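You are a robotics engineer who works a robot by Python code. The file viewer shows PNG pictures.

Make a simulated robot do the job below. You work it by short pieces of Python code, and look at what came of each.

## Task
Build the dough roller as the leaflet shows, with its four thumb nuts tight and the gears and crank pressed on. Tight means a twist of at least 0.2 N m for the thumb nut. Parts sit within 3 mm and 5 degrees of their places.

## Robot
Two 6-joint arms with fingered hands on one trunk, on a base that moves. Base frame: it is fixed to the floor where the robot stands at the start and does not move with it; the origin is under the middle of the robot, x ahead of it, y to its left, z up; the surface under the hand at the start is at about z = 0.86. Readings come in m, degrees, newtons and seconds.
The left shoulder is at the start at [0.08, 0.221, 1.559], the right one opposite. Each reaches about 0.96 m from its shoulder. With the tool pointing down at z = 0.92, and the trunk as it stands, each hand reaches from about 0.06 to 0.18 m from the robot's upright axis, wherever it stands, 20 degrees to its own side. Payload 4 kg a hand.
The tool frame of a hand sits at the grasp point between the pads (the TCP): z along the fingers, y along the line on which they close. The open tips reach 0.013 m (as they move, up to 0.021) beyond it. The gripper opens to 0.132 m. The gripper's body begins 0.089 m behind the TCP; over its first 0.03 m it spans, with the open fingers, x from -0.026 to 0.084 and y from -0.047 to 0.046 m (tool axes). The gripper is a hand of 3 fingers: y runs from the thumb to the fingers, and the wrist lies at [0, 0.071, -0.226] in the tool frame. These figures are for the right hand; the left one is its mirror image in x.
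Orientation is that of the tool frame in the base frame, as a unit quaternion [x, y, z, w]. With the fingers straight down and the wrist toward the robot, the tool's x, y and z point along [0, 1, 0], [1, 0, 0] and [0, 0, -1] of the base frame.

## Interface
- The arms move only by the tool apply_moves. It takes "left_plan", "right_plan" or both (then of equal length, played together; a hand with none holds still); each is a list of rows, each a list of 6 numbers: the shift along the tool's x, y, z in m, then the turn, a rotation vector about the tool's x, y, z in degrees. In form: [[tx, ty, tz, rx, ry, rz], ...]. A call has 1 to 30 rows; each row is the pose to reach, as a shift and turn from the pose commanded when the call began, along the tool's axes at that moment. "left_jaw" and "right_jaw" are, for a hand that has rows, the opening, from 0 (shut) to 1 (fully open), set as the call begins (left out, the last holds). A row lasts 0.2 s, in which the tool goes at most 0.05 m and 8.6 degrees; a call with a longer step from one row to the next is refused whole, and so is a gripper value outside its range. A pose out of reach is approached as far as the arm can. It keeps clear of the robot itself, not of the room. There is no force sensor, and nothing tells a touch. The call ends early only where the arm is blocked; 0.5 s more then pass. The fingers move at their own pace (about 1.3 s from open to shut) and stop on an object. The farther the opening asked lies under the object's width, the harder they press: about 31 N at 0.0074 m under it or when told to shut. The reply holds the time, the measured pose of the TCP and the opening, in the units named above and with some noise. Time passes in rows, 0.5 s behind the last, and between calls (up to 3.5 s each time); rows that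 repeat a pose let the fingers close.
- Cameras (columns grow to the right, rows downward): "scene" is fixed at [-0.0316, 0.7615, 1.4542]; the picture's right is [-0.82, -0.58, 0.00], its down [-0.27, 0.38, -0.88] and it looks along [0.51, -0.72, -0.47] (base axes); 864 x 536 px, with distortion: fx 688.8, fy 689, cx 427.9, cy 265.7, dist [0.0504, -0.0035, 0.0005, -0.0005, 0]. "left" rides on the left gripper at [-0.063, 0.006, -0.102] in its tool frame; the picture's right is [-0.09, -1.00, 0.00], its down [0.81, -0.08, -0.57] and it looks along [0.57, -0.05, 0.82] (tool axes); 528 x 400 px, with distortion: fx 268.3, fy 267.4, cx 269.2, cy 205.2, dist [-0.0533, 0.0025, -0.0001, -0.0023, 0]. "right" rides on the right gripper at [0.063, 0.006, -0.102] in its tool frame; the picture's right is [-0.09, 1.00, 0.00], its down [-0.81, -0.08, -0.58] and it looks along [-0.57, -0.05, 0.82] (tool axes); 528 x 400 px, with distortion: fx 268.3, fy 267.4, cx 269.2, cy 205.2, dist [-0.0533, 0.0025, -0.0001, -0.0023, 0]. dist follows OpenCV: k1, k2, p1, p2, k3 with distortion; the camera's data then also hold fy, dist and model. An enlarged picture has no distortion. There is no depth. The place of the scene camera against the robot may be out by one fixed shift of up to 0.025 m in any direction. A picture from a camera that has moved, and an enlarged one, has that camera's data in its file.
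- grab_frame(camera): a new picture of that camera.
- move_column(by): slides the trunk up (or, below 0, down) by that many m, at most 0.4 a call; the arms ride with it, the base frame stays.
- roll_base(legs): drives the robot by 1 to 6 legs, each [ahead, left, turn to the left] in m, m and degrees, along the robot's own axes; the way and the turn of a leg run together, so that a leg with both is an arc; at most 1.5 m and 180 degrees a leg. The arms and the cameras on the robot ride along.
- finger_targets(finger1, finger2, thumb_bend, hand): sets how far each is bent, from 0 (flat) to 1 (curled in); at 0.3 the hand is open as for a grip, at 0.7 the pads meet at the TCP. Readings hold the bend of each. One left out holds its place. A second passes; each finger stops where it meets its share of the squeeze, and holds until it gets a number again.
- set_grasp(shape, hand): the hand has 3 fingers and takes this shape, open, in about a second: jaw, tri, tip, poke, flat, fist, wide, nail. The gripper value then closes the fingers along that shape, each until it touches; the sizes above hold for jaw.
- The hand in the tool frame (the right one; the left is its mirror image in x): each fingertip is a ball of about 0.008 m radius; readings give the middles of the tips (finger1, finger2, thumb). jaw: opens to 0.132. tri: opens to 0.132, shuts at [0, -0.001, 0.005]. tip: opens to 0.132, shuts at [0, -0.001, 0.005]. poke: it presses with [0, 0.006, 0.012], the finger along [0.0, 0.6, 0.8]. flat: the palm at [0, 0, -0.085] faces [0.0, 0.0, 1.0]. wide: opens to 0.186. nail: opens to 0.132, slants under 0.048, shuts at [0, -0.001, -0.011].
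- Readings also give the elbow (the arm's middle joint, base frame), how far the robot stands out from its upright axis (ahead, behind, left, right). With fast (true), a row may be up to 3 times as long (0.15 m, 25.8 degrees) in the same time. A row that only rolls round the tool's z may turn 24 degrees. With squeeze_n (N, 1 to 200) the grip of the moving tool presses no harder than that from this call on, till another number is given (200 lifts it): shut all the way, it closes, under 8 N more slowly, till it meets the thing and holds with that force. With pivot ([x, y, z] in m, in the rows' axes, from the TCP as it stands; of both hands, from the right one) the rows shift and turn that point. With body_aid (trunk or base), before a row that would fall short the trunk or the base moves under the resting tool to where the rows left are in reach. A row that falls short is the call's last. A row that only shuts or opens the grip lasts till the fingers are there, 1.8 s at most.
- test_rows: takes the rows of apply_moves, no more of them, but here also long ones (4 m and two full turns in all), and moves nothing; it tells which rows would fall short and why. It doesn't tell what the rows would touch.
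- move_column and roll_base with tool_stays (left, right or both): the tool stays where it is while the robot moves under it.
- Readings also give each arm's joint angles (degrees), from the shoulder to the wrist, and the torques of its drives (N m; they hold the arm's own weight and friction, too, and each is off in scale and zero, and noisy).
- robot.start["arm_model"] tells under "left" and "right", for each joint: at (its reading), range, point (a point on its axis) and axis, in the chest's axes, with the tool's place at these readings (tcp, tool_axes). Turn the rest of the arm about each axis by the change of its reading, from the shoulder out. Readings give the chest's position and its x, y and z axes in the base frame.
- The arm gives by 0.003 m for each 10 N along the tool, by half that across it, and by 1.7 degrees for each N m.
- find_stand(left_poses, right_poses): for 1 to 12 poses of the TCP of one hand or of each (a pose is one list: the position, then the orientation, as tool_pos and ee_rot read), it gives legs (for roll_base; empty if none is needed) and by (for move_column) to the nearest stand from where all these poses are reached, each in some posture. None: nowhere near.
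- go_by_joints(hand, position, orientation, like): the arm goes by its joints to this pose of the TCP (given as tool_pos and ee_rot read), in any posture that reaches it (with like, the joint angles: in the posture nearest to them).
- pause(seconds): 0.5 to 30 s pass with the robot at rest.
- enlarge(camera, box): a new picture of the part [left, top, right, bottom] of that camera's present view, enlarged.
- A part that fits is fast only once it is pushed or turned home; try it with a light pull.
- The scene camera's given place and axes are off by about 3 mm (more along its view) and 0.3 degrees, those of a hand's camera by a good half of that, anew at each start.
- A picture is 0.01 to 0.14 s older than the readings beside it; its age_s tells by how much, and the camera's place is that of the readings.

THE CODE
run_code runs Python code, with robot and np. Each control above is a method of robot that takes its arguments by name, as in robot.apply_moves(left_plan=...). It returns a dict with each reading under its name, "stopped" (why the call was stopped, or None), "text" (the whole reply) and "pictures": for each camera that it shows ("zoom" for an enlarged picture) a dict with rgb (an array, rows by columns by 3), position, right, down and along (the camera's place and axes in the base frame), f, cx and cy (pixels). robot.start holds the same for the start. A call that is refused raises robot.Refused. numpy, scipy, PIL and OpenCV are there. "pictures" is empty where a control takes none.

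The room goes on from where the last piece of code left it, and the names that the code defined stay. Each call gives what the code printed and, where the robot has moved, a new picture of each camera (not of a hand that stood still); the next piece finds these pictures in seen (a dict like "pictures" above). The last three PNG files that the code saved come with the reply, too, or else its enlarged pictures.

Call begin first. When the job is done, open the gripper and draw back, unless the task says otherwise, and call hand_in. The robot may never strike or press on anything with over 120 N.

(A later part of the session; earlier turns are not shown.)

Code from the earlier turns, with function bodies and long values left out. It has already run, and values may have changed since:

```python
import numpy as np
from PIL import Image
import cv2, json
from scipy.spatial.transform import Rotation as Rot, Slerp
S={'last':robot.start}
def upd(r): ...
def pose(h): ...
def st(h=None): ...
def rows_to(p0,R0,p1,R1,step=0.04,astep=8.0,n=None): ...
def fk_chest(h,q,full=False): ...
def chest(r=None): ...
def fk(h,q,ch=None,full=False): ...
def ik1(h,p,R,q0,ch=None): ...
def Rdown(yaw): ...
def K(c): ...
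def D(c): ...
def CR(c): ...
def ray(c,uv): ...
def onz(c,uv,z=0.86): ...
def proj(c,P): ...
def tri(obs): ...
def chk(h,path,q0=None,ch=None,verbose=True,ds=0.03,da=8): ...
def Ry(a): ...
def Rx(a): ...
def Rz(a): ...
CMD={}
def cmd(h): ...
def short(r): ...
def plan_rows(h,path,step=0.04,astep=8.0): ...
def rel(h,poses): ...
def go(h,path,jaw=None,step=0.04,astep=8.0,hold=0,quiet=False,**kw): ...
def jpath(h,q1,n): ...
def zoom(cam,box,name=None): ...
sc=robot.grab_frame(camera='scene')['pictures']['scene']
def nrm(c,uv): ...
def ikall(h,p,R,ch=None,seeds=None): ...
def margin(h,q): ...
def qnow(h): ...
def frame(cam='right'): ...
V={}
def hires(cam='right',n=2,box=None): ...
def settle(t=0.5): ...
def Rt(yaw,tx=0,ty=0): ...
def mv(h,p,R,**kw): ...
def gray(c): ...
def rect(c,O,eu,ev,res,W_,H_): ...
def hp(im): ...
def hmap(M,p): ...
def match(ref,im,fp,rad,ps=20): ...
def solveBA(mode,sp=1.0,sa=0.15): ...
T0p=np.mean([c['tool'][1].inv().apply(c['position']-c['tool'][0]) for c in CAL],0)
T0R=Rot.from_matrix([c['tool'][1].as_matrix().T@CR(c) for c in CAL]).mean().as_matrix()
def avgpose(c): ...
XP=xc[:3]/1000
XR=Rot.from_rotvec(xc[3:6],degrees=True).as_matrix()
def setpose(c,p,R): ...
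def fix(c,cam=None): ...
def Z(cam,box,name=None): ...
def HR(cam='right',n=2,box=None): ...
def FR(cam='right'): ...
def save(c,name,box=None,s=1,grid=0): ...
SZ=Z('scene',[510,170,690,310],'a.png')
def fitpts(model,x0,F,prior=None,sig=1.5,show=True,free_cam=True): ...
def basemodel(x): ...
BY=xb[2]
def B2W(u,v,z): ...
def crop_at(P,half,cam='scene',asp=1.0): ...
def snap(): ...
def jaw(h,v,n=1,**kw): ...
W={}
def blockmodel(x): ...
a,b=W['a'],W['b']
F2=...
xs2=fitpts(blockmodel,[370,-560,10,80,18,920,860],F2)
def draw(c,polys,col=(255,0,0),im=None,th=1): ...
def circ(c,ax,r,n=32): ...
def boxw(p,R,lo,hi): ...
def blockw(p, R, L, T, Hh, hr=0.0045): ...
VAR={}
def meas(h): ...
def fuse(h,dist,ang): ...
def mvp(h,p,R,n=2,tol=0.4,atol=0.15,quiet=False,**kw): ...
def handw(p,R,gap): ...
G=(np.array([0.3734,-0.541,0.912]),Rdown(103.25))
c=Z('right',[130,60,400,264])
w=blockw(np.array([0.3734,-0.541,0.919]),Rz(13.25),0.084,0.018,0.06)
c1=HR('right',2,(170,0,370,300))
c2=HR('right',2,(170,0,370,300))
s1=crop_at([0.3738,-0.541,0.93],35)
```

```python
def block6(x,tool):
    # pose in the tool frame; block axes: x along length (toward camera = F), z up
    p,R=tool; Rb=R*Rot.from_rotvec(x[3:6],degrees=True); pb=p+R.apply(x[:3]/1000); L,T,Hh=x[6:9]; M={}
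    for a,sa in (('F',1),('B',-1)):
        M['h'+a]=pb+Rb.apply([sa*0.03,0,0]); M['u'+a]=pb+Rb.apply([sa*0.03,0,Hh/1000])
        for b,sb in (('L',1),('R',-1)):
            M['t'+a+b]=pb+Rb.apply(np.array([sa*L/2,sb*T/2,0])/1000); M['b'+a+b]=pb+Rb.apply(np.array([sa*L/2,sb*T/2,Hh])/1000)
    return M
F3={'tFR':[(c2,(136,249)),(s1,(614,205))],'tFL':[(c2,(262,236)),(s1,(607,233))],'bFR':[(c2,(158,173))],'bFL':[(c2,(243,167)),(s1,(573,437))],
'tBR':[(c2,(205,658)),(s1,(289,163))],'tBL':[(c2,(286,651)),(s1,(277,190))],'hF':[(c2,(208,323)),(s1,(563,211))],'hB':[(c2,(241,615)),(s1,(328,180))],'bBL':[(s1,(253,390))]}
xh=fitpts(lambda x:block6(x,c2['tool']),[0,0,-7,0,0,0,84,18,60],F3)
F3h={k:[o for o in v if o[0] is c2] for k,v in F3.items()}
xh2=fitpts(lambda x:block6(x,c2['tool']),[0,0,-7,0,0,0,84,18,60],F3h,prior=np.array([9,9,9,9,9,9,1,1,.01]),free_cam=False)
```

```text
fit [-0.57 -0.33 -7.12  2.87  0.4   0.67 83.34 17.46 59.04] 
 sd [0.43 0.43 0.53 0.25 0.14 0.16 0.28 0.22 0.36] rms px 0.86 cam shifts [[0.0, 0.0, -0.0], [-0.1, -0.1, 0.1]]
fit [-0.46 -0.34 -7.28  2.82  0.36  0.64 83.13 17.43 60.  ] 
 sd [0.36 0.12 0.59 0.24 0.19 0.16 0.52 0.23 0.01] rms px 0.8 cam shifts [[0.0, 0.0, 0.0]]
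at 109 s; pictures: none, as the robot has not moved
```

```python
def tool_for(xh,ptop,Rb):
    R=Rb*Rot.from_rotvec(xh[3:6],degrees=True).inv(); return np.array(ptop)-R.apply(np.array(xh[:3])/1000),R
def cylw(c,a,b,r):
    a=np.array(a);b=np.array(b); ax=(b-a)/np.linalg.norm(b-a); v=c['position']-a; v-=ax*(v@ax); d=np.linalg.norm(v); v/=d; n=np.cross(ax,v)
    s=r/d; o=[v*s*r+sg*n*r*np.sqrt(max(0,1-s*s)) for sg in (-1,1)]
    return [np.array([a+k,b+k]) for k in o]+[circ(a,ax,r),circ(b,ax,r)]
ZB=875.0; ZR=1013.4
def basew(c):
    w=[]
    for u in (-30,30):
        for v in (-80,80): w+=cylw(c,B2W(u,v,ZB),B2W(u,v,ZR-1.5),0.004)+[circ(B2W(u,v,ZR),[0,0,1],0.0027)]
    for u in (-52,52):
        for v in (-40,40): w+=[circ(B2W(u,v,891),[0,0,1],0.003)]
    w+=[np.array([B2W(u,v,ZB-0.5) for u,v in ((-95,-100),(95,-100),(95,100),(-95,100),(-95,-100))])]
    return w
def heldw(tool,xh,dims):
    p,R=tool; Rb=R*Rot.from_rotvec(xh[3:6],degrees=True); pb=p+R.apply(np.array(xh[:3])/1000); L,T,Hh=np.array(dims)/1000
    return boxw(pb,Rb,(-L/2,-T/2,0),(L/2,T/2,Hh))+[circ(pb+Rb.apply([s*0.03,0,z]),Rb.apply([0,0,1]),0.0048) for s in (-1,1) for z in (0,Hh)]
xh=(xh+xh2)/2; dims=(84,18,60)
RB=Rdown(90+BY)
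T1=tool_for(xh,B2W(0,-80,ZR+60+6),RB)
path=[((0.3738,-0.541,1.085),G[1]),(T1[0]+[0,0,0.012],T1[1])]
e,_=chk('right',path+[T1,(T1[0]-[0,0,0.145],T1[1])])
if e<1:
    go('right',path,step=0.025,astep=5); fuse('right',0.3,20); mvp('right',*T1,n=3)
    c=HR('right',2,(170,0,400,300)); s=crop_at(B2W(0,-80,1030),33)
    im=draw(c,basew(c),(0,255,0)); im=draw(c,heldw(c['tool'],xh,dims),im=im); Image.fromarray(im).save('a.png')
    im=draw(s,basew(s),(0,255,0)); im=draw(s,heldw(c['tool'],xh,dims),im=im); Image.fromarray(im).save('b.png')
```

```text
[ 0.374 -0.541  1.085] q [  42.    3.    0.  115.  -22.  -83. -149.] err 0.0 margin 23.0
   [ 0.367 -0.393  1.084] q [  21.   -7.    0.  125.  -36. -103. -120.] err 0.0 margin 12.0
   [ 0.367 -0.393  1.072] q [  21.   -7.    0.  124.  -36. -101. -119.] err 0.0 margin 14.0
   [ 0.367 -0.393  0.927] q [  21.  -10.    0.  102.  -36.  -81. -104.] err 0.0 margin 18.0
right at [ 0.3672 -0.3925  1.0842] err mm [ 0.6  1.  -0. ] deg [-0.1  0.3 -0.1] gap 0.0131 q [21.2, -7.3, 0.0, 126.3, -36.3, -102.9, -120.5]
right est [ 0.3666 -0.3935  1.0722] off mm [0. 0. 0.] last innov [0. 0. 0.] gap 0.0131 q [21.5, -7.9, 0.0, 124.6, -35.9, -101.0, -119.4]
at 113 s; pictures: scene, right, a.png, b.png
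```

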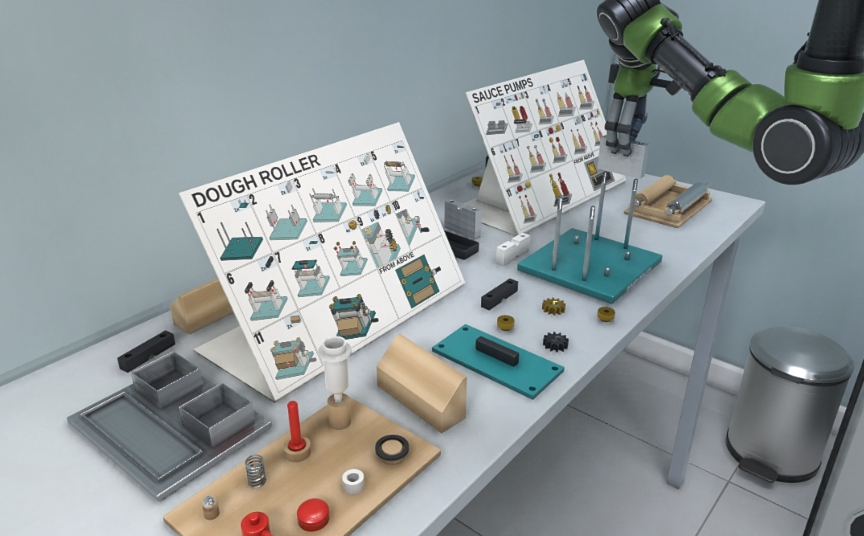

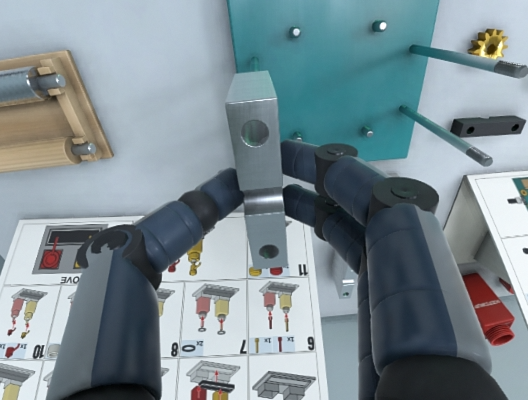

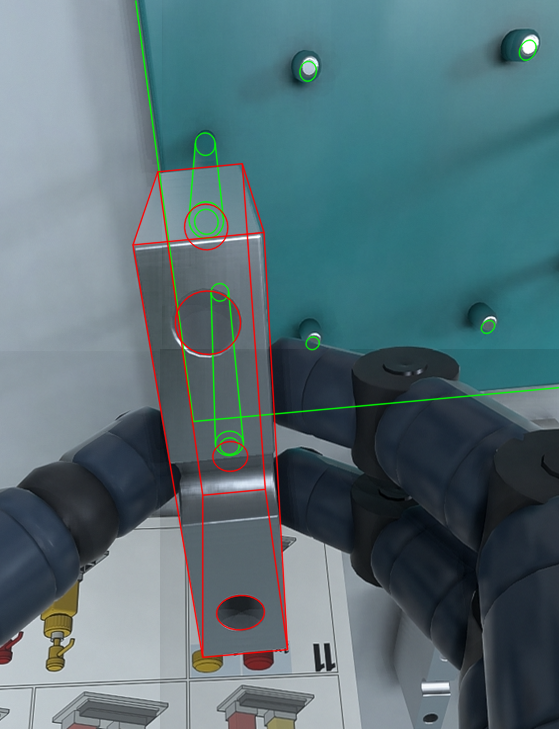

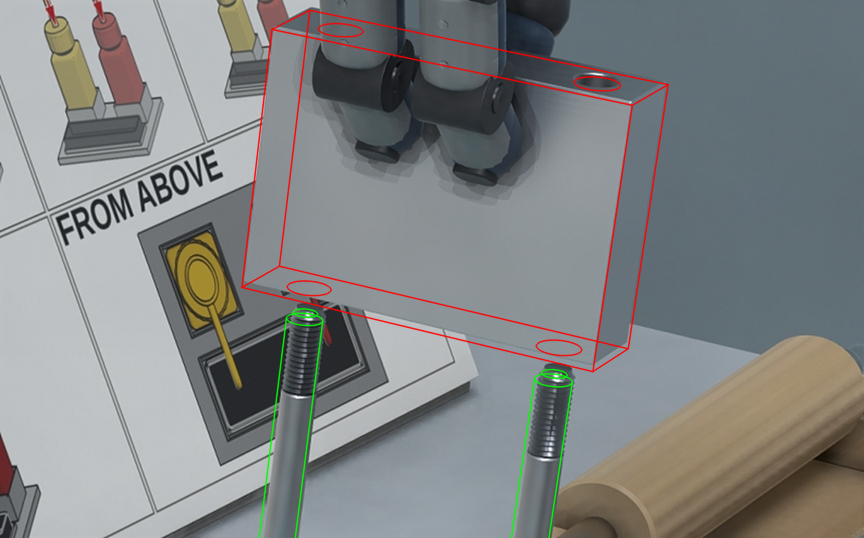

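```python
def edges(im):
    g=cv2.GaussianBlur(cv2.cvtColor(im,cv2.COLOR_RGB2GRAY).astype(np.float32),(0,0),1.2)
    return np.sqrt(np.hypot(cv2.Sobel(g,cv2.CV_32F,1,0),cv2.Sobel(g,cv2.CV_32F,0,1))+4)
def shift(ref,im,m=25):
    s=cv2.matchTemplate(edges(im),edges(ref)[m:-m,m:-m],cv2.TM_CCOEFF_NORMED); _,v,_,(u,w)=cv2.minMaxLoc(s); return u-m,w-m,round(v,2)
def dmove(h,d,step=0.004,**kw):
    p,R=cmd(h); return go(h,(p+np.array(d,float),R),step=step,quiet=True,**kw)
def guarded(h,dvec,n,box,pxmax=8,emax=2.2,step=0.004,verbose=True):
    ref=zoom(h,box)['rgb']; dvec=np.array(dvec,float); u=dvec/np.linalg.norm(dvec)
    for i in range(n):
        if not dmove(h,dvec,step=step): return False
        p,R=meas(h); e=(p-cmd(h)[0])*1000; sh=shift(ref,zoom(h,box)['rgb'])
        if verbose: print('  at',p,'err',e.round(1),'slip px',sh,'tq',S['last'][h+'_joint torques'][1:4:2])
        if np.hypot(*sh[:2])>pxmax or -e@u>emax: print('  guard stop'); return False
    return True
dmove('right',[-0.0005,0,0])
guarded('right',[0,0,-0.002],8,[215,90,295,150])
s=crop_at(B2W(0,-80,1030),33); save(s,'a.png')
```

```text
at [ 0.3683 -0.3929  1.0707] err [2.1 0.6 0.5] slip px (-3, 0, 0.97) tq [5.37, 8.3]
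  at [ 0.3664 -0.3937  1.0698] err [ 0.3 -0.2  1.5] slip px (-3, 0, 0.97) tq [5.57, 7.36]
  at [ 0.3664 -0.3939  1.0673] err [ 0.3 -0.4  1.1] slip px (-3, 0, 0.97) tq [4.78, 7.17]
  at [ 0.3665 -0.3932  1.064 ] err [ 0.4  0.3 -0.2] slip px (-3, 0, 0.96) tq [5.25, 7.17]
  at [ 0.3659 -0.3939  1.0625] err [-0.3 -0.4  0.2] slip px (-3, 0, 0.96) tq [6.29, 6.79]
  at [ 0.3669 -0.3933  1.0599] err [ 0.7  0.2 -0.4] slip px (-3, 0, 0.96) tq [4.92, 7.54]
  at [ 0.3668 -0.3937  1.0574] err [ 0.7 -0.2 -0.8] slip px (-23, 3, 0.87) tq [4.5, 7.3]
  guard stop
at 119 s; pictures: scene, right, a.png
```

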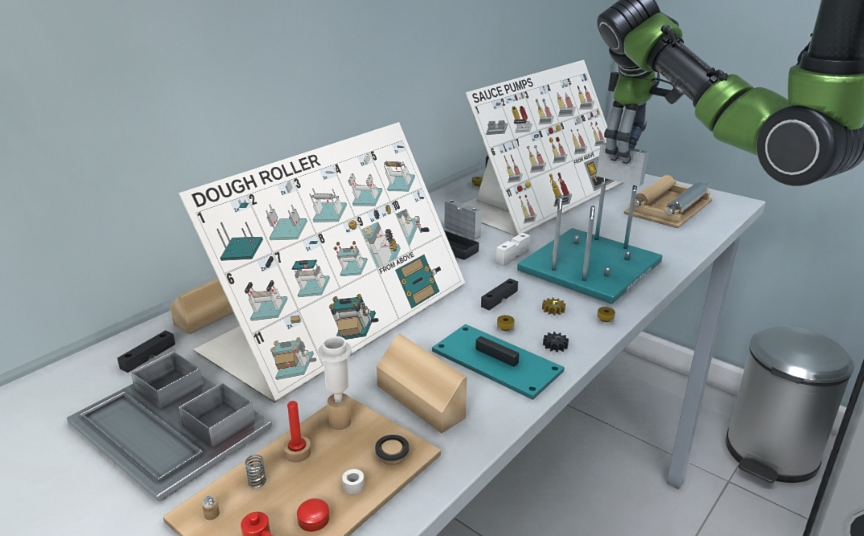

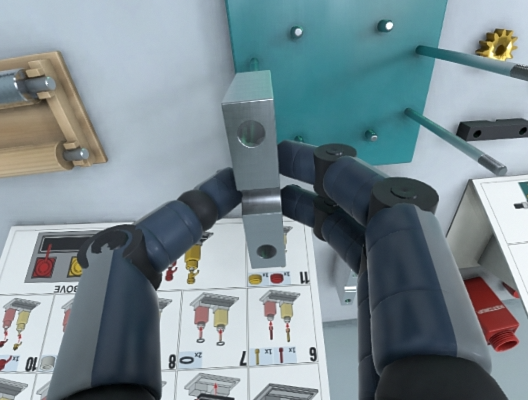

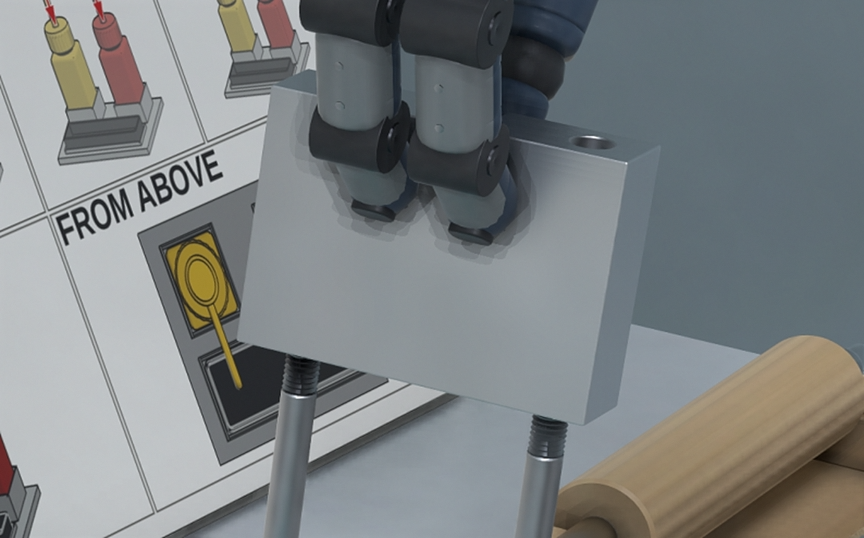

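```python
print(S['last']['right_finger_gap'],S['last']['right_fingertips'])
c=HR('right',2,(170,0,370,300))
im=draw(c,heldw(c['tool'],xh,dims)+basew(c)[:20],(255,0,0))
Image.fromarray(np.hstack([c['rgb'],im])).save('a.png')
```

```text
0.0129 [[0.0117, 0.0121, 0.0047], [-0.011, 0.0122, 0.0051], [0.0001, -0.0169, 0.0044]]
at 119 s; pictures: a.png
```

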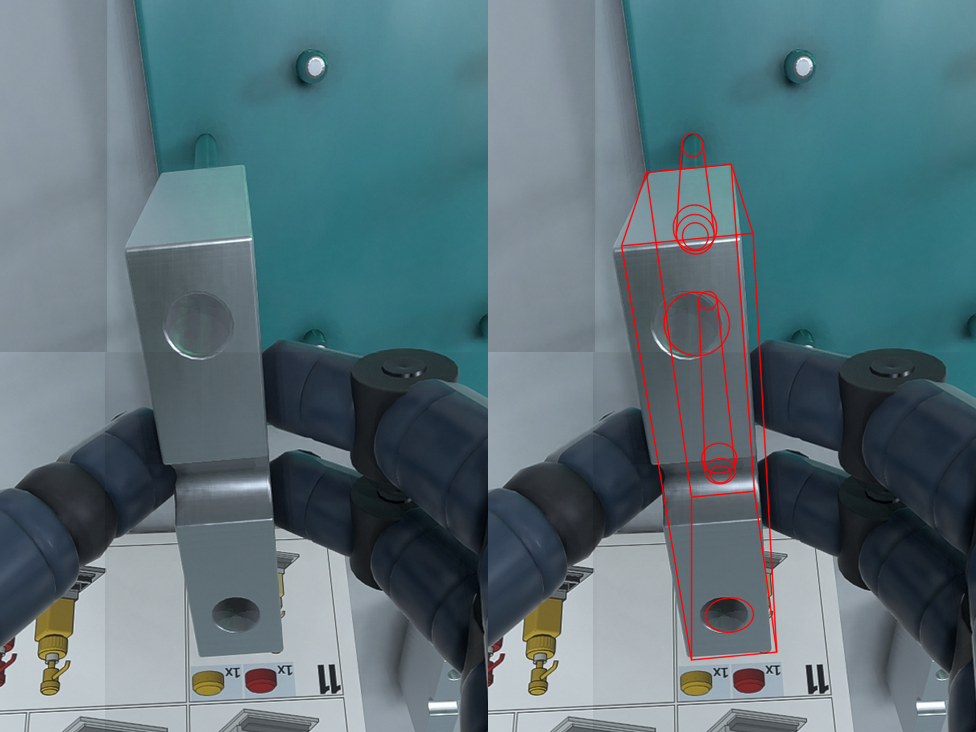

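```python
guarded('right',[0,0,-0.005],10,[215,90,295,150],pxmax=18)
s=crop_at(B2W(0,-80,990),40); save(s,'a.png')
```

```text
at [ 0.3676 -0.395   1.0538] err [ 1.5 -1.5  0.5] slip px (-3, 1, 0.93) tq [5.23, 7.64]
  at [ 0.3672 -0.3945  1.0489] err [ 1.  -1.1  0.6] slip px (-4, 1, 0.93) tq [5.63, 7.8]
  at [ 0.3675 -0.3941  1.0451] err [ 1.3 -0.7  1.9] slip px (-5, 4, 0.85) tq [5.63, 7.86]
  at [ 0.3677 -0.3948  1.0385] err [ 1.5 -1.3  0.3] slip px (-3, 3, 0.84) tq [4.79, 7.64]
  at [ 0.3679 -0.3936  1.035 ] err [ 1.8 -0.1  1.8] slip px (2, 5, 0.86) tq [4.56, 7.14]
  at [ 0.3668 -0.3924  1.0286] err [0.7 1.1 0.3] slip px (2, 2, 0.93) tq [4.63, 6.66]
  at [ 0.3663 -0.3935  1.0252] err [ 0.2 -0.   2. ] slip px (4, 4, 0.91) tq [4.84, 7.21]
  at [ 0.3669 -0.3938  1.0211] err [ 0.8 -0.3  2.8] slip px (8, 4, 0.88) tq [4.77, 7.01]
  guard stop
at 125 s; pictures: scene, right, a.png
```

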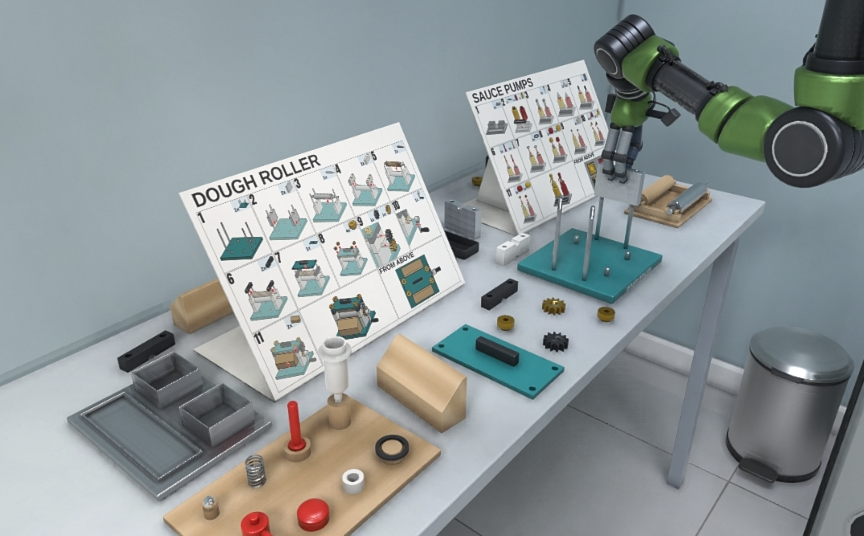

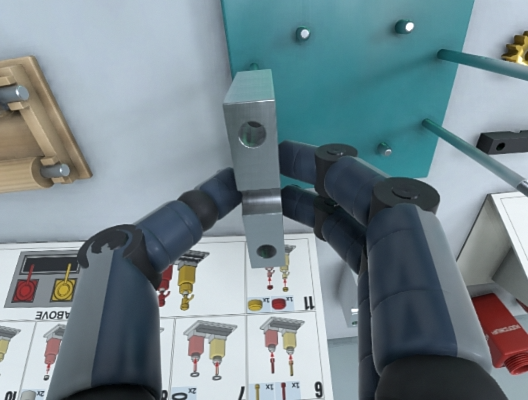

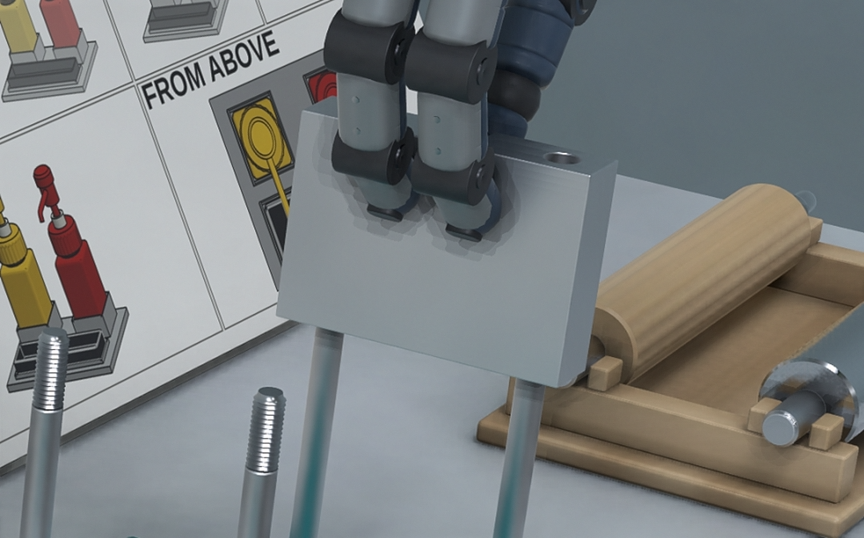

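```python
print(jaw('right',0,squeeze_n=10),S['last']['right_fingertips'])
print((meas('right')[0]-cmd('right')[0])*1000)
guarded('right',[0,0,-0.008],10,[215,90,295,150],pxmax=24,emax=4)
s=crop_at(B2W(0,-80,960),50); save(s,'a.png')
```

```text
0.0134 [[0.0119, 0.0136, 0.0051], [-0.0117, 0.0128, 0.0048], [0.0006, -0.017, 0.0039]]
[ 0.808  -0.356   2.7294]
  at [ 0.3674 -0.3923  1.0128] err [1.3 1.1 2.6] slip px (4, -5, 0.91) tq [5.66, 7.53]
  at [ 0.3665 -0.3939  1.004 ] err [ 0.4 -0.5  1.8] slip px (14, -7, 0.75) tq [6.49, 7.54]
  at [ 0.3667 -0.394   0.9956] err [ 0.6 -0.5  1.4] slip px (11, -13, 0.65) tq [7.19, 7.51]
  at [ 0.3672 -0.3932  0.9872] err [1.  0.2 1. ] slip px (10, -13, 0.62) tq [5.86, 8.23]
  at [ 0.3674 -0.3933  0.9801] err [1.3 0.1 1.9] slip px (15, -16, 0.59) tq [7.6, 7.89]
  at [ 0.3665 -0.3932  0.9719] err [0.4 0.2 1.7] slip px (12, -15, 0.66) tq [6.66, 7.81]
  at [ 0.3673 -0.3931  0.9632] err [1.2 0.3 1. ] slip px (9, -16, 0.73) tq [5.49, 7.16]
  at [ 0.3667 -0.3936  0.9563] err [ 0.5 -0.1  2.1] slip px (13, -15, 0.7) tq [6.06, 7.67]
  at [ 0.3671 -0.3927  0.9466] err [0.9 0.7 0.4] slip px (6, -19, 0.7) tq [4.98, 7.73]
  at [ 0.3678 -0.3932  0.9391] err [1.7 0.2 0.9] slip px (10, -22, 0.64) tq [6.27, 8.53]
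  guard stop
at 134 s; pictures: scene, right, a.png
```

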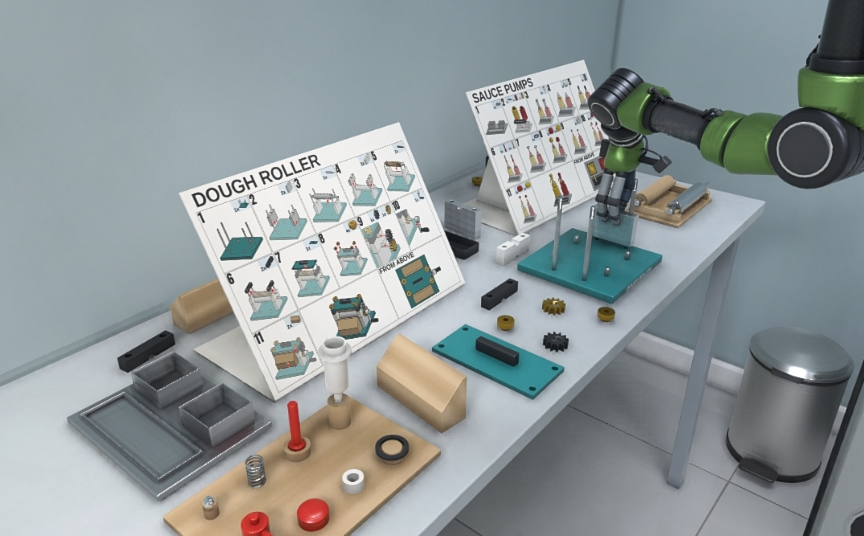

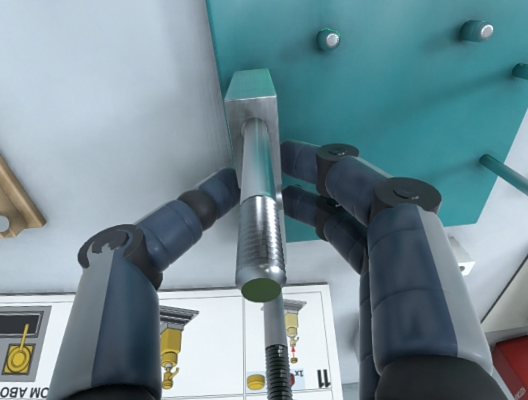

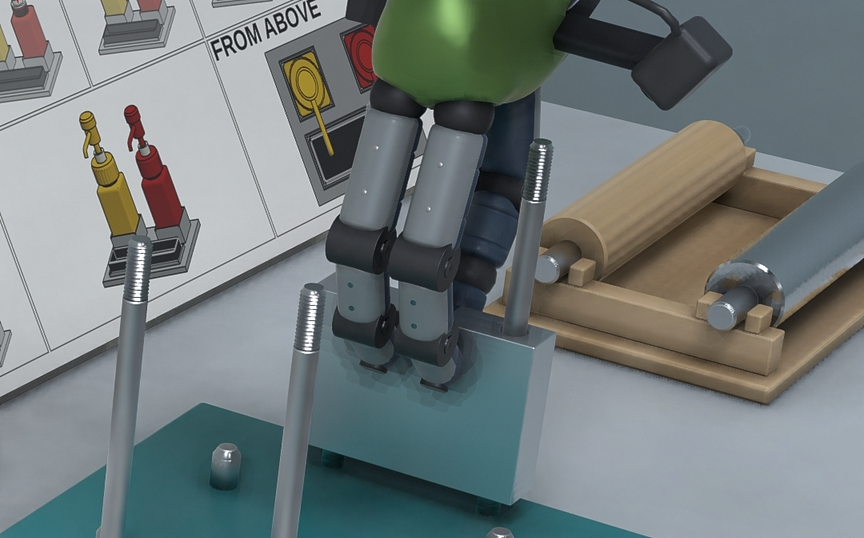

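```python
guarded('right',[0,0,-0.004],3,[215,60,295,120],pxmax=99,emax=3.5)
jaw('right',0.3,squeeze_n=30); settle()
s=crop_at(B2W(0,-80,930),40); save(s,'a.png')
p,R=cmd('right'); go('right',(np.array([p[0],p[1],1.06]),R),step=0.02); fuse('right',0.2,0)
```

```text
at [ 0.3679 -0.393   0.9348] err [1.7 0.4 0.6] slip px (-3, 0, 0.92) tq [4.77, 8.55]
  at [ 0.3682 -0.3932  0.931 ] err [2.1 0.3 0.7] slip px (-2, -3, 0.89) tq [6.61, 8.36]
  at [ 0.3678 -0.3931  0.9296] err [1.6 0.4 3.4] slip px (0, -2, 0.89) tq [5.59, 6.4]
right at [ 0.3689 -0.3927  1.0614] err mm [2.8 0.8 1.4] deg [ 0.2 -0.3 -0.1] gap 0.0389 q [21.6, -8.3, 0.0, 123.1, -35.3, -99.3, -118.0]
at 140 s; pictures: scene, right, a.png
```

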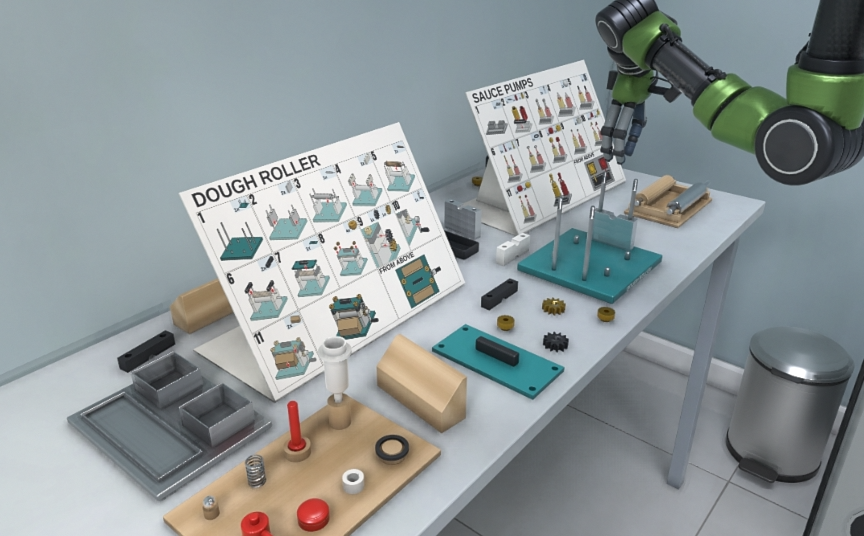

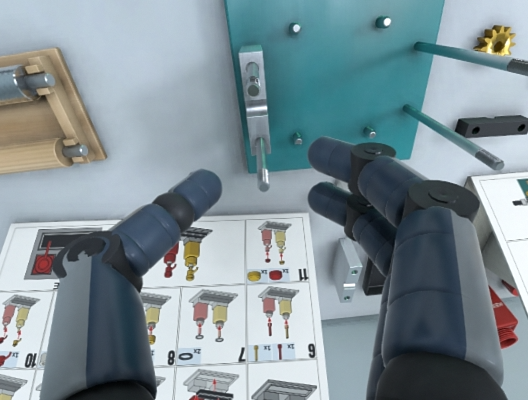

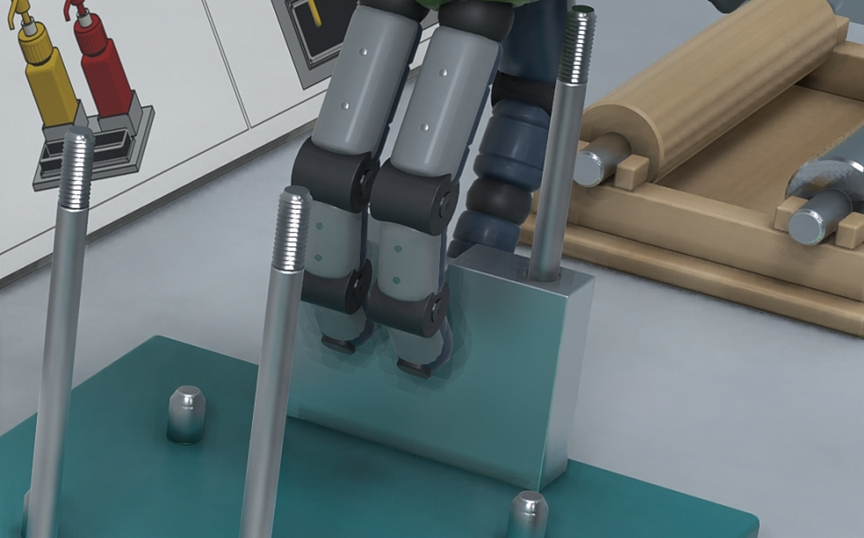

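```python
scf=fix(sc,'scene')
def leafmodel(x):
    cx,cy,yaw,tilt,Wd,Hh,z0=x; R=Rz(yaw); up=R.apply([np.sin(np.radians(tilt)),0,np.cos(np.radians(tilt))]); l=R.apply([0,1,0]); o=np.array([cx,cy,z0])
    return {'bl':(o+l*Wd/2)/1000,'br':(o-l*Wd/2)/1000,'tl':(o+l*Wd/2+up*Hh)/1000,'tr':(o-l*Wd/2+up*Hh)/1000}
v1,v2,v4=[setpose(V[k],V[k]['position']+CR(V[k])@XP,CR(V[k])@XR) for k in ('s1','s2','s4')]
L2=fitpts(leafmodel,[510,-570,-8,28,420,300,862],{'tl':[(scf,(466,92)),(v1,(162,267))],'tr':[(scf,(585,60)),(v4,(181,43))],'bl':[(scf,(519,235)),(v1,(279,105))],'br':[(scf,(626,180))]},sig=1)
L1=fitpts(leafmodel,[545,70,-5,28,420,300,862],{'tl':[(scf,(179,193)),(v2,(321,347))],'tr':[(scf,(399,122)),(v2,(242,97)),(v1,(322,347))],'bl':[(scf,(274,401))],'br':[(scf,(466,283)),(v2,(349,33)),(v1,(367,186))]},sig=1)
LM=[leafmodel(L1),leafmodel(L2)]; print(LM)
def spheres(h,q,ch=None,gap=0.04):
    P,R,pts=fk(h,q,ch,True); sh,el,wr=pts[1],pts[2],pts[4]; out=[]; sx=1 if h=='right' else -1
    def seg(a,b,r,n,name):
        for t in np.linspace(0,1,n): out.append((a+(b-a)*t,r,name))
    ea=np.cross(el-sh,wr-el); 
    if np.linalg.norm(ea)<1e-3: ea=np.cross(wr-sh,[0,0,1])
    ea/=np.linalg.norm(ea)
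    seg(sh,el,0.06,6,'upper'); seg(el-ea*0.035,el+ea*0.035,0.062,3,'elbow'); seg(el,el+(wr-el)*0.4,0.052,4,'fore'); seg(el+(wr-el)*0.4,wr,0.04,10,'fore')
    T=lambda v:P+R@(np.array(v)*[sx,1,1])
    fl=T([0,0,-0.14]); wa=np.cross(wr-el,fl-wr); wa/=np.linalg.norm(wa)+1e-9
    seg(wr-wa*0.025,wr+wa*0.025,0.043,3,'wrist'); seg(wr,fl,0.04,5,'neck'); seg(fl,T([0,0,-0.11]),0.04,2,'palm')
    out.append((T([0.068,0.006,-0.108]),0.024,'cam')); out.append((T([-0.035,0,-0.125]),0.018,'box'))
    g=gap/2; kn=0.04+0.35*g
    for x,s in ((0.012,1),(-0.012,1),(0,-1)):
        seg(T([x,s*0.025,-0.088]),T([x,s*kn,-0.038]),0.013,4,'fing'); seg(T([x,s*kn,-0.038]),T([x,s*(g+0.014),-0.005]),0.011,4,'fing'); out.append((T([x,s*(g+0.008),0.005]),0.008,'tip'))
    return out
s=FR('scene'); im=s['rgb'].copy()
for p,r,n in spheres('right',qnow('right')):
    uv=proj(s,p)[0]; cv2.circle(im,tuple(np.int32(uv*16)),int(16*r*s['f']/((p-s['position'])@s['along'])),(255,0,0),1,cv2.LINE_AA,4)
im=draw(s,[np.array([M[k] for k in ('bl','br','tr','tl','bl')]) for M in LM],(0,255,0),im)
save(im,'a.png',(440,0,864,260),2)
```

```text
fit [ 509.54 -561.09   -8.35   29.97  420.47  299.09  864.14] 
 sd [1.35 0.85 0.19 0.4  1.33 1.7  1.99] rms px 0.49 cam shifts [[0.3, 0.2, -0.1], [0.0, -0.0, 0.0], [-0.1, -0.0, -0.0]]
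fit [542.68  82.7   -4.96  30.04 418.96 298.85 864.42] 
 sd [1.09 0.81 0.18 0.26 1.4  1.34 1.49] rms px 0.52 cam shifts [[0.3, 0.2, -0.2], [-0.0, -0.1, 0.0], [-0.1, 0.0, 0.0]]
[{'bl': array([0.5608, 0.2914, 0.8644]), 'br': array([ 0.5246, -0.126 ,  0.8644]), 'tl': array([0.7098, 0.2785, 1.1231]), 'tr': array([ 0.6736, -0.1389,  1.1231])}, {'bl': array([ 0.5401, -0.3531,  0.8641]), 'br': array([ 0.479 , -0.7691,  0.8641]), 'tl': array([ 0.6879, -0.3748,  1.1232]), 'tr': array([ 0.6268, -0.7908,  1.1232])}]
at 140 s; pictures: a.png
```

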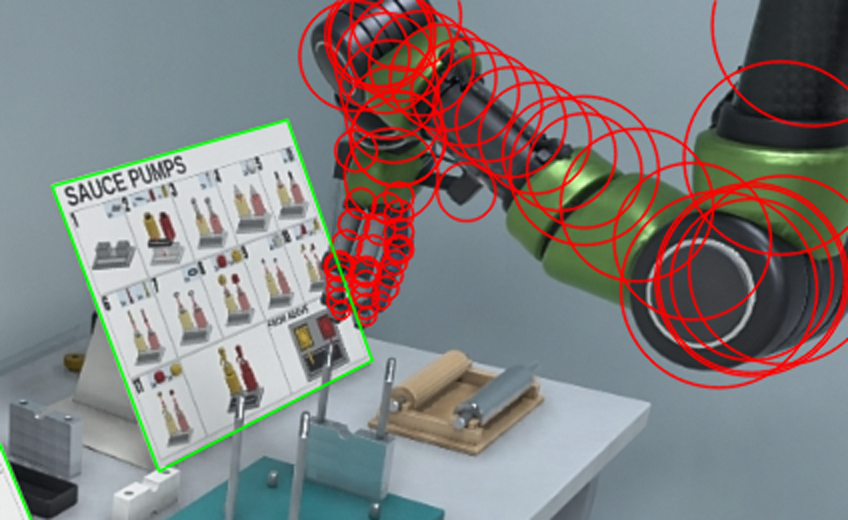

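```python
def plane_of(c,uv1,uv2):
    o,d1=ray(c,uv1); _,d2=ray(c,uv2); n=np.cross(d1,d2); return n/np.linalg.norm(n),o
n1,o1=plane_of(v4,(0,37),(104,28)); n2,o2=plane_of(scf,(618,0),(608,115))
for z in (0.3,1.0): print(np.linalg.solve(np.array([n1[:2],n2[:2]]),[n1@o1-n1[2]*z,n2@o2-n2[2]*z]))
print(onz(v4,(165,119),0.859),onz(v4,(400,195),0.859),onz(v2,(120,0),0.859),onz(v2,(303,385),0.859))
def spheres(h,q,ch=None,gap=0.04):
    P,R,pts=fk(h,q,ch,True); sh,el,fo,wr=pts[1],pts[2],pts[3],pts[4]; out=[]; sx=1 if h=='right' else -1
    def seg(a,b,r,n,name):
        for t in np.linspace(0,1,n): out.append((a+(b-a)*t,r,name))
    ea=np.cross(el-sh,[0,0,1]); ea=np.cross(fo-el,wr-fo); ea/=np.linalg.norm(ea)
    seg(sh,el,0.06,6,'upper'); seg(el-ea*0.03,el+ea*0.03,0.06,3,'elbow'); seg(el,fo,0.048,4,'fore'); seg(fo,wr,0.037,12,'fore')
    T=lambda v:P+R@(np.array(v)*[sx,1,1])
    fl=T([0,0,-0.14]); wa=np.cross(wr-fo,fl-wr); wa/=np.linalg.norm(wa)+1e-9
    seg(wr-wa*0.025,wr+wa*0.025,0.043,3,'wrist'); seg(wr,fl,0.038,5,'neck'); seg(fl,T([0,0,-0.11]),0.038,2,'palm')
    out.append((T([0.068,0.006,-0.108]),0.024,'cam')); out.append((T([-0.035,0,-0.125]),0.018,'box'))
    g=gap/2; kn=0.04+0.35*g
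    for x,s in ((0.012,1),(-0.012,1),(0,-1)):
        seg(T([x,s*0.025,-0.088]),T([x,s*kn,-0.038]),0.013,4,'fing'); seg(T([x,s*kn,-0.038]),T([x,s*(g+0.014),-0.005]),0.011,4,'fing'); out.append((T([x,s*(g+0.008),0.005]),0.008,'tip'))
    return out
OB={}
def addbox(name,c,R,half): OB[name]=(np.array(c,float),R.as_matrix(),np.array(half,float))
for i,(L,M) in enumerate(zip((L1,L2),LM)):
    addbox('leaf%d'%(i+1),np.mean(list(M.values()),0)+Rz(L[2]).apply([0.002,0,-0.001]),Rz(L[2])*Ry(L[3]),[0.003,0.21,0.15])
    addbox('stand%d'%(i+1),np.array([L[0],L[1],930])/1000+Rz(L[2]).apply([0.135,0,0]),Rz(L[2])*Ry(-35),[0.003,0.21,0.09])
WY=-4.8
addbox('wall',np.array([0.785,-0.875,1.2])+Rz(WY).apply([0.5,0,0]),Rz(WY),[0.5,3,2])
addbox('table',np.array([0.785,-0.875,0.839])+Rz(WY).apply([-0.305,1.0,0]),Rz(WY),[0.305,1.0,0.02])
addbox('bottle',[0.79,-0.04,0.94],Rz(0),[0.035,0.035,0.08])
def clear(h,q,ch=None,gap=0.04,skip=(),n=3):
    sp=spheres(h,q,ch,gap); P=np.array([s[0] for s in sp]); r=np.array([s[1] for s in sp]); out=[]
    for k,(c,R,hf) in OB.items():
        if k in skip: continue
        X=np.abs((P-c)@R)-hf; d=np.linalg.norm(np.maximum(X,0),axis=1)+np.minimum(X.max(1),0)-r; i=d.argmin(); out.append((round(float(d[i])*1000),k,sp[i][2]))
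    return sorted(out)[:n]
p,R=np.array([0.56,-0.27,1.07]),Rt(85,0,-12)
e,q=chk('right',[((0.42,-0.33,1.08),Rt(100,0,-8)),(p,R)]); print(clear('right',q))
```

```text
[ 0.8361 -1.6164]
[ 0.7874 -1.41  ]
[ 0.7893 -0.8798  0.859 ] [ 0.8293 -0.3767  0.859 ] [ 0.8343 -0.285   0.859 ] [0.9485 1.1292 0.859 ]
   [ 0.42 -0.33  1.08] q [   9.   -9.    0.  126.  -35.  -94. -116.] err 0.0 margin 17.0
   [ 0.56 -0.27  1.07] q [  -3.   11.    0.  101.  -42. -103.  -91.] err 0.0 margin 12.0
[(99, 'leaf2', 'fing'), (103, 'stand2', 'tip'), (108, 'leaf1', 'fing')]
at 140 s; pictures: none, as the robot has not moved
```

```python
jaw('right',0.6)
go('right',[((0.42,-0.33,1.08),Rt(100,0,-8)),((0.55,-0.27,1.04),Rt(85,0,-5))]); fuse('right',0.3,20); settle()
W['c']=HR('right',2,(170,40,370,260))
mv('right',(0.57,-0.26,1.02),Rt(115,0,0)); settle()
W['d']=HR('right',2,(170,40,370,260))
print(W['c']['rgb'].shape)
Image.fromarray(np.hstack([W['c']['rgb'],W['d']['rgb']])).save('a.png')
```

```text
right at [ 0.5486 -0.2677  1.0385] err mm [-1.4  2.3 -1.5] deg [-0.1  0.2  0.2] gap 0.0795 q [-3.1, 11.8, 0.0, 95.6, -41.9, -104.5, -92.3]
right at [ 0.5692 -0.2617  1.0214] err mm [-0.8 -1.7  1.4] deg [-0.2 -0.2  0.2] gap 0.0795 q [-2.9, 12.0, 0.0, 92.4, -36.8, -87.2, -116.0]
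(709, 645, 3)
at 145 s; pictures: scene, right, a.png
```

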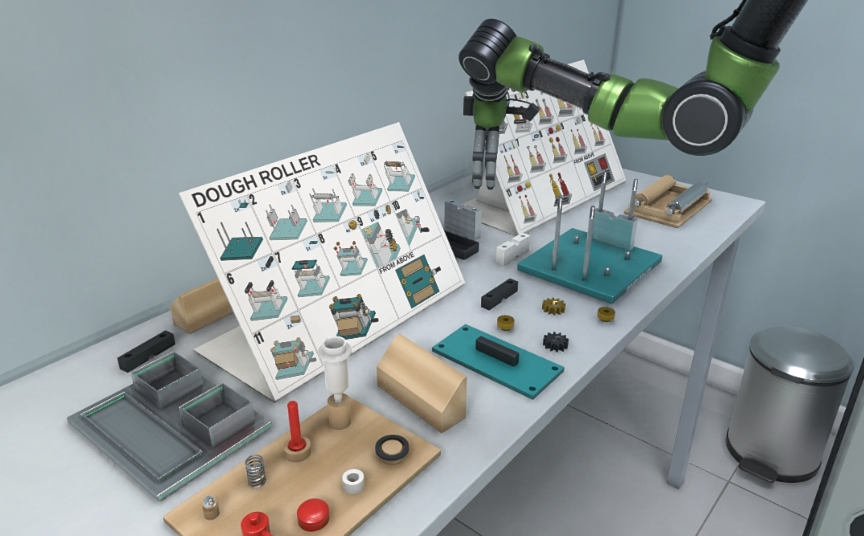

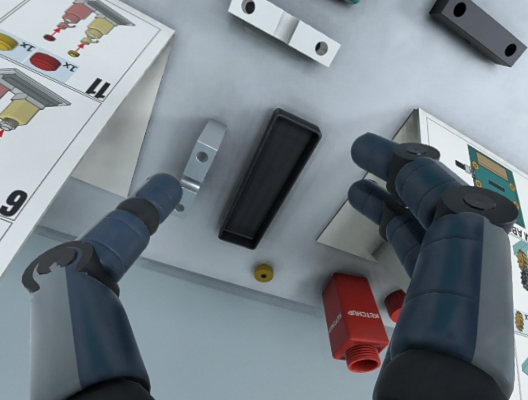

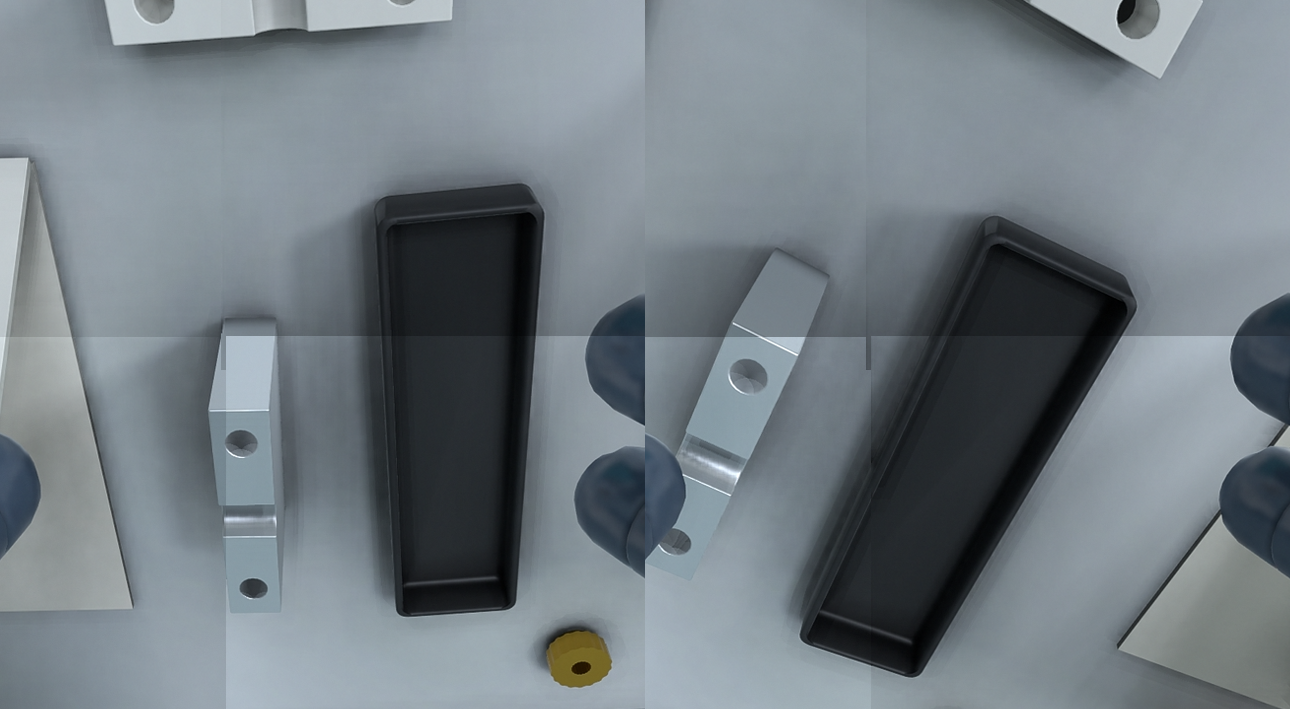

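```python
a,b=W['c'],W['d']
F4={'tFR':[(a,(209,411)),(b,(87,322))],'tFL':[(a,(271,410)),(b,(153,356))],'tBR':[(a,(230,613))],'tBL':[(a,(280,612))],'hF':[(a,(241,443)),(b,(102,376))],'hB':[(a,(253,588)),(b,(30,542))],'bFL':[(a,(276,319)),(b,(185,276))],'bFR':[(a,(223,320)),(b,(131,248))]}
xs1=fitpts(blockmodel,[630,-290,-10,83.5,17.6,919.5,859.5],F4,prior=np.array([50,50,20,.5,.5,.7,.7]))
mv('right',(0.52,-0.33,1.10),Rt(110,0,0))
def roll(legs,**kw):
    r=upd(robot.roll_base(legs=legs,**kw)); CMD.clear(); print(r['stopped'],short(r),r['robot x, y, heading'],r['stands out'],r['chest position']); return r
roll([[0,0.12,0]]); st('right')
mvp('right',(0.36,-0.34,1.10),Rt(110,0,5))
c=HR('right',2,(150,0,450,220)); Image.fromarray(draw(c,basew(c))).save('a.png')
```

```text
fit [ 646.89 -306.27   -9.38   83.13   17.77  918.68  859.77] 
 sd [0.5  0.37 0.22 0.38 0.25 0.48 0.6 ] rms px 0.76 cam shifts [[-0.1, -0.5, 0.2], [0.1, 0.5, -0.0]]
right at [ 0.5202 -0.333   1.0987] err mm [ 0.2 -3.  -1.3] deg [0.1 0.1 0.1] gap 0.0795 q [6.4, 9.2, 0.0, 109.6, -35.3, -96.8, -127.8]
None [] [-0.0019, 0.1177, 0.2] [0.687, 0.29, 0.494, 0.409] [0.0039, 0.121, 1.5584]
right p [ 0.5212 -0.2121  1.099 ] x [-0.939 -0.344  0.002] y [-0.344  0.939  0.   ] z [-0.002 -0.    -1.   ] gap 0.0795 q [6.5, 9.3, 0.0, 109.5, -35.4, -96.8, -127.9]
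t 148.5 stopped None base [-0.0019, 0.1177, 0.2] chest [0.0039, 0.121, 1.5584]
right est [ 0.3598 -0.3392  1.0999] off mm [-0.2  0.8 -0.1] last innov [-0.4  2.1 -0.2] gap 0.0795 q [32.0, -5.0, 0.0, 126.1, -26.3, -89.6, -151.2]
at 152 s; pictures: scene, right, left, a.png
```

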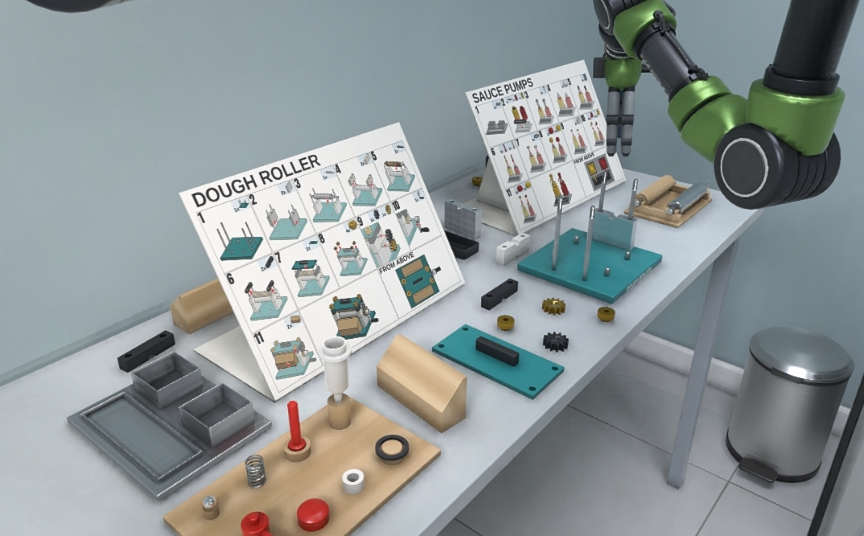

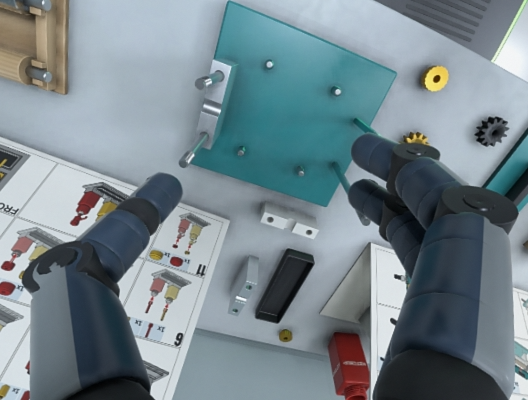

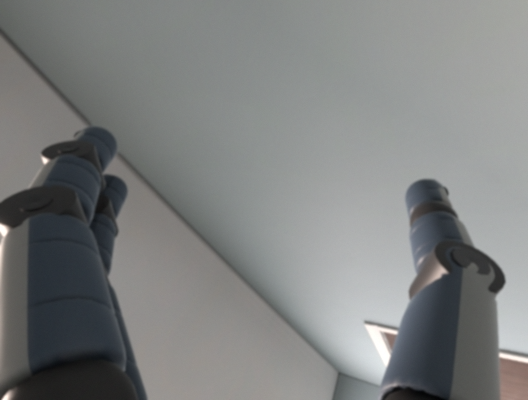

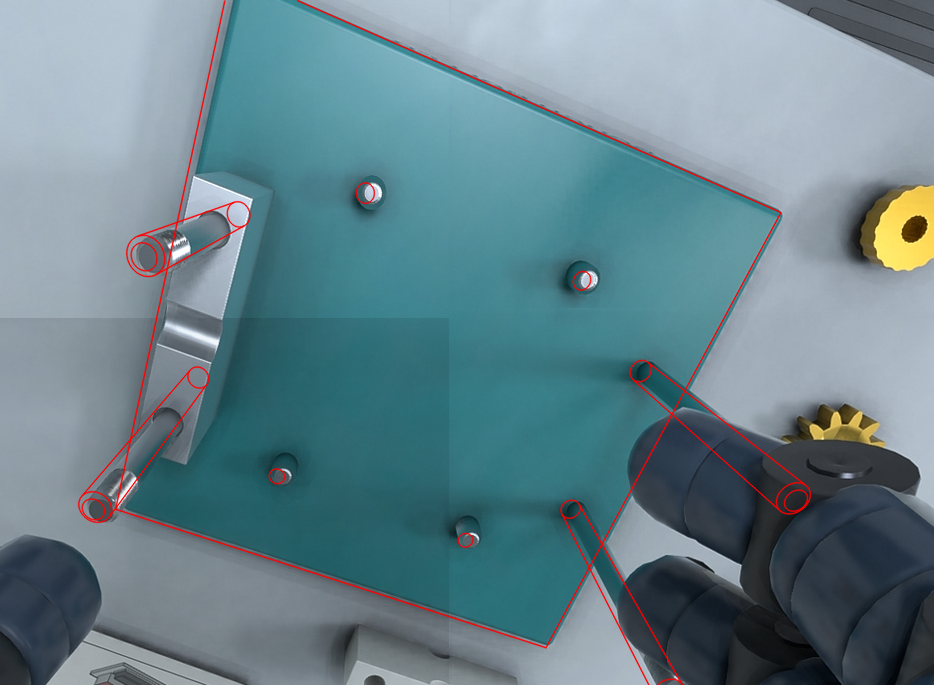

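```python
SZ2=Z('scene',[510,170,690,310])
for n,(x,y) in dict(cFL=(483,495),cFR=(665,335),cBL=(125,365),pFL=(461,390),rFL=(406,160),spacer=(70,310)).items():
    h=40; a_=SZ['rgb'][max(0,y-h):y+h,x-h:x+h]; b_=SZ2['rgb'][max(0,y-h):y+h,x-h:x+h]
    print(n,shift(a_,b_,12))
def leafpose(c,idx=1):
    """camera pose error from the leaflet 2 texture"""
    pass
for k in range(3):
    dmove('right',[0.003*(-1)**k,0,0]); c=HR('right',1,(230,30,380,190))
    g=gray(c); out=[]
    for u,v in ((-52,-40),(-52,40),(52,-40),(52,40)):
        out.append(proj(c,B2W(u,v,891))[0])
    print(np.array(out).round(0).tolist())
    W['t%d'%k]=draw(c,basew(c))
Image.fromarray(np.hstack([W['t%d'%k] for k in range(3)])).save('a.png')
```

```text
cFL (0, 0, 0.98)
cFR (0, 0, 0.99)
cBL (0, 0, 0.99)
pFL (0, 0, 0.97)
rFL (0, 0, 0.88)
spacer (0, 0, 0.99)
[[90.0, 68.0], [247.0, 131.0], [25.0, 273.0], [161.0, 320.0]]
[[89.0, 72.0], [246.0, 135.0], [25.0, 277.0], [161.0, 323.0]]
[[90.0, 66.0], [246.0, 130.0], [25.0, 272.0], [161.0, 318.0]]
at 154 s; pictures: scene, right, a.png
```

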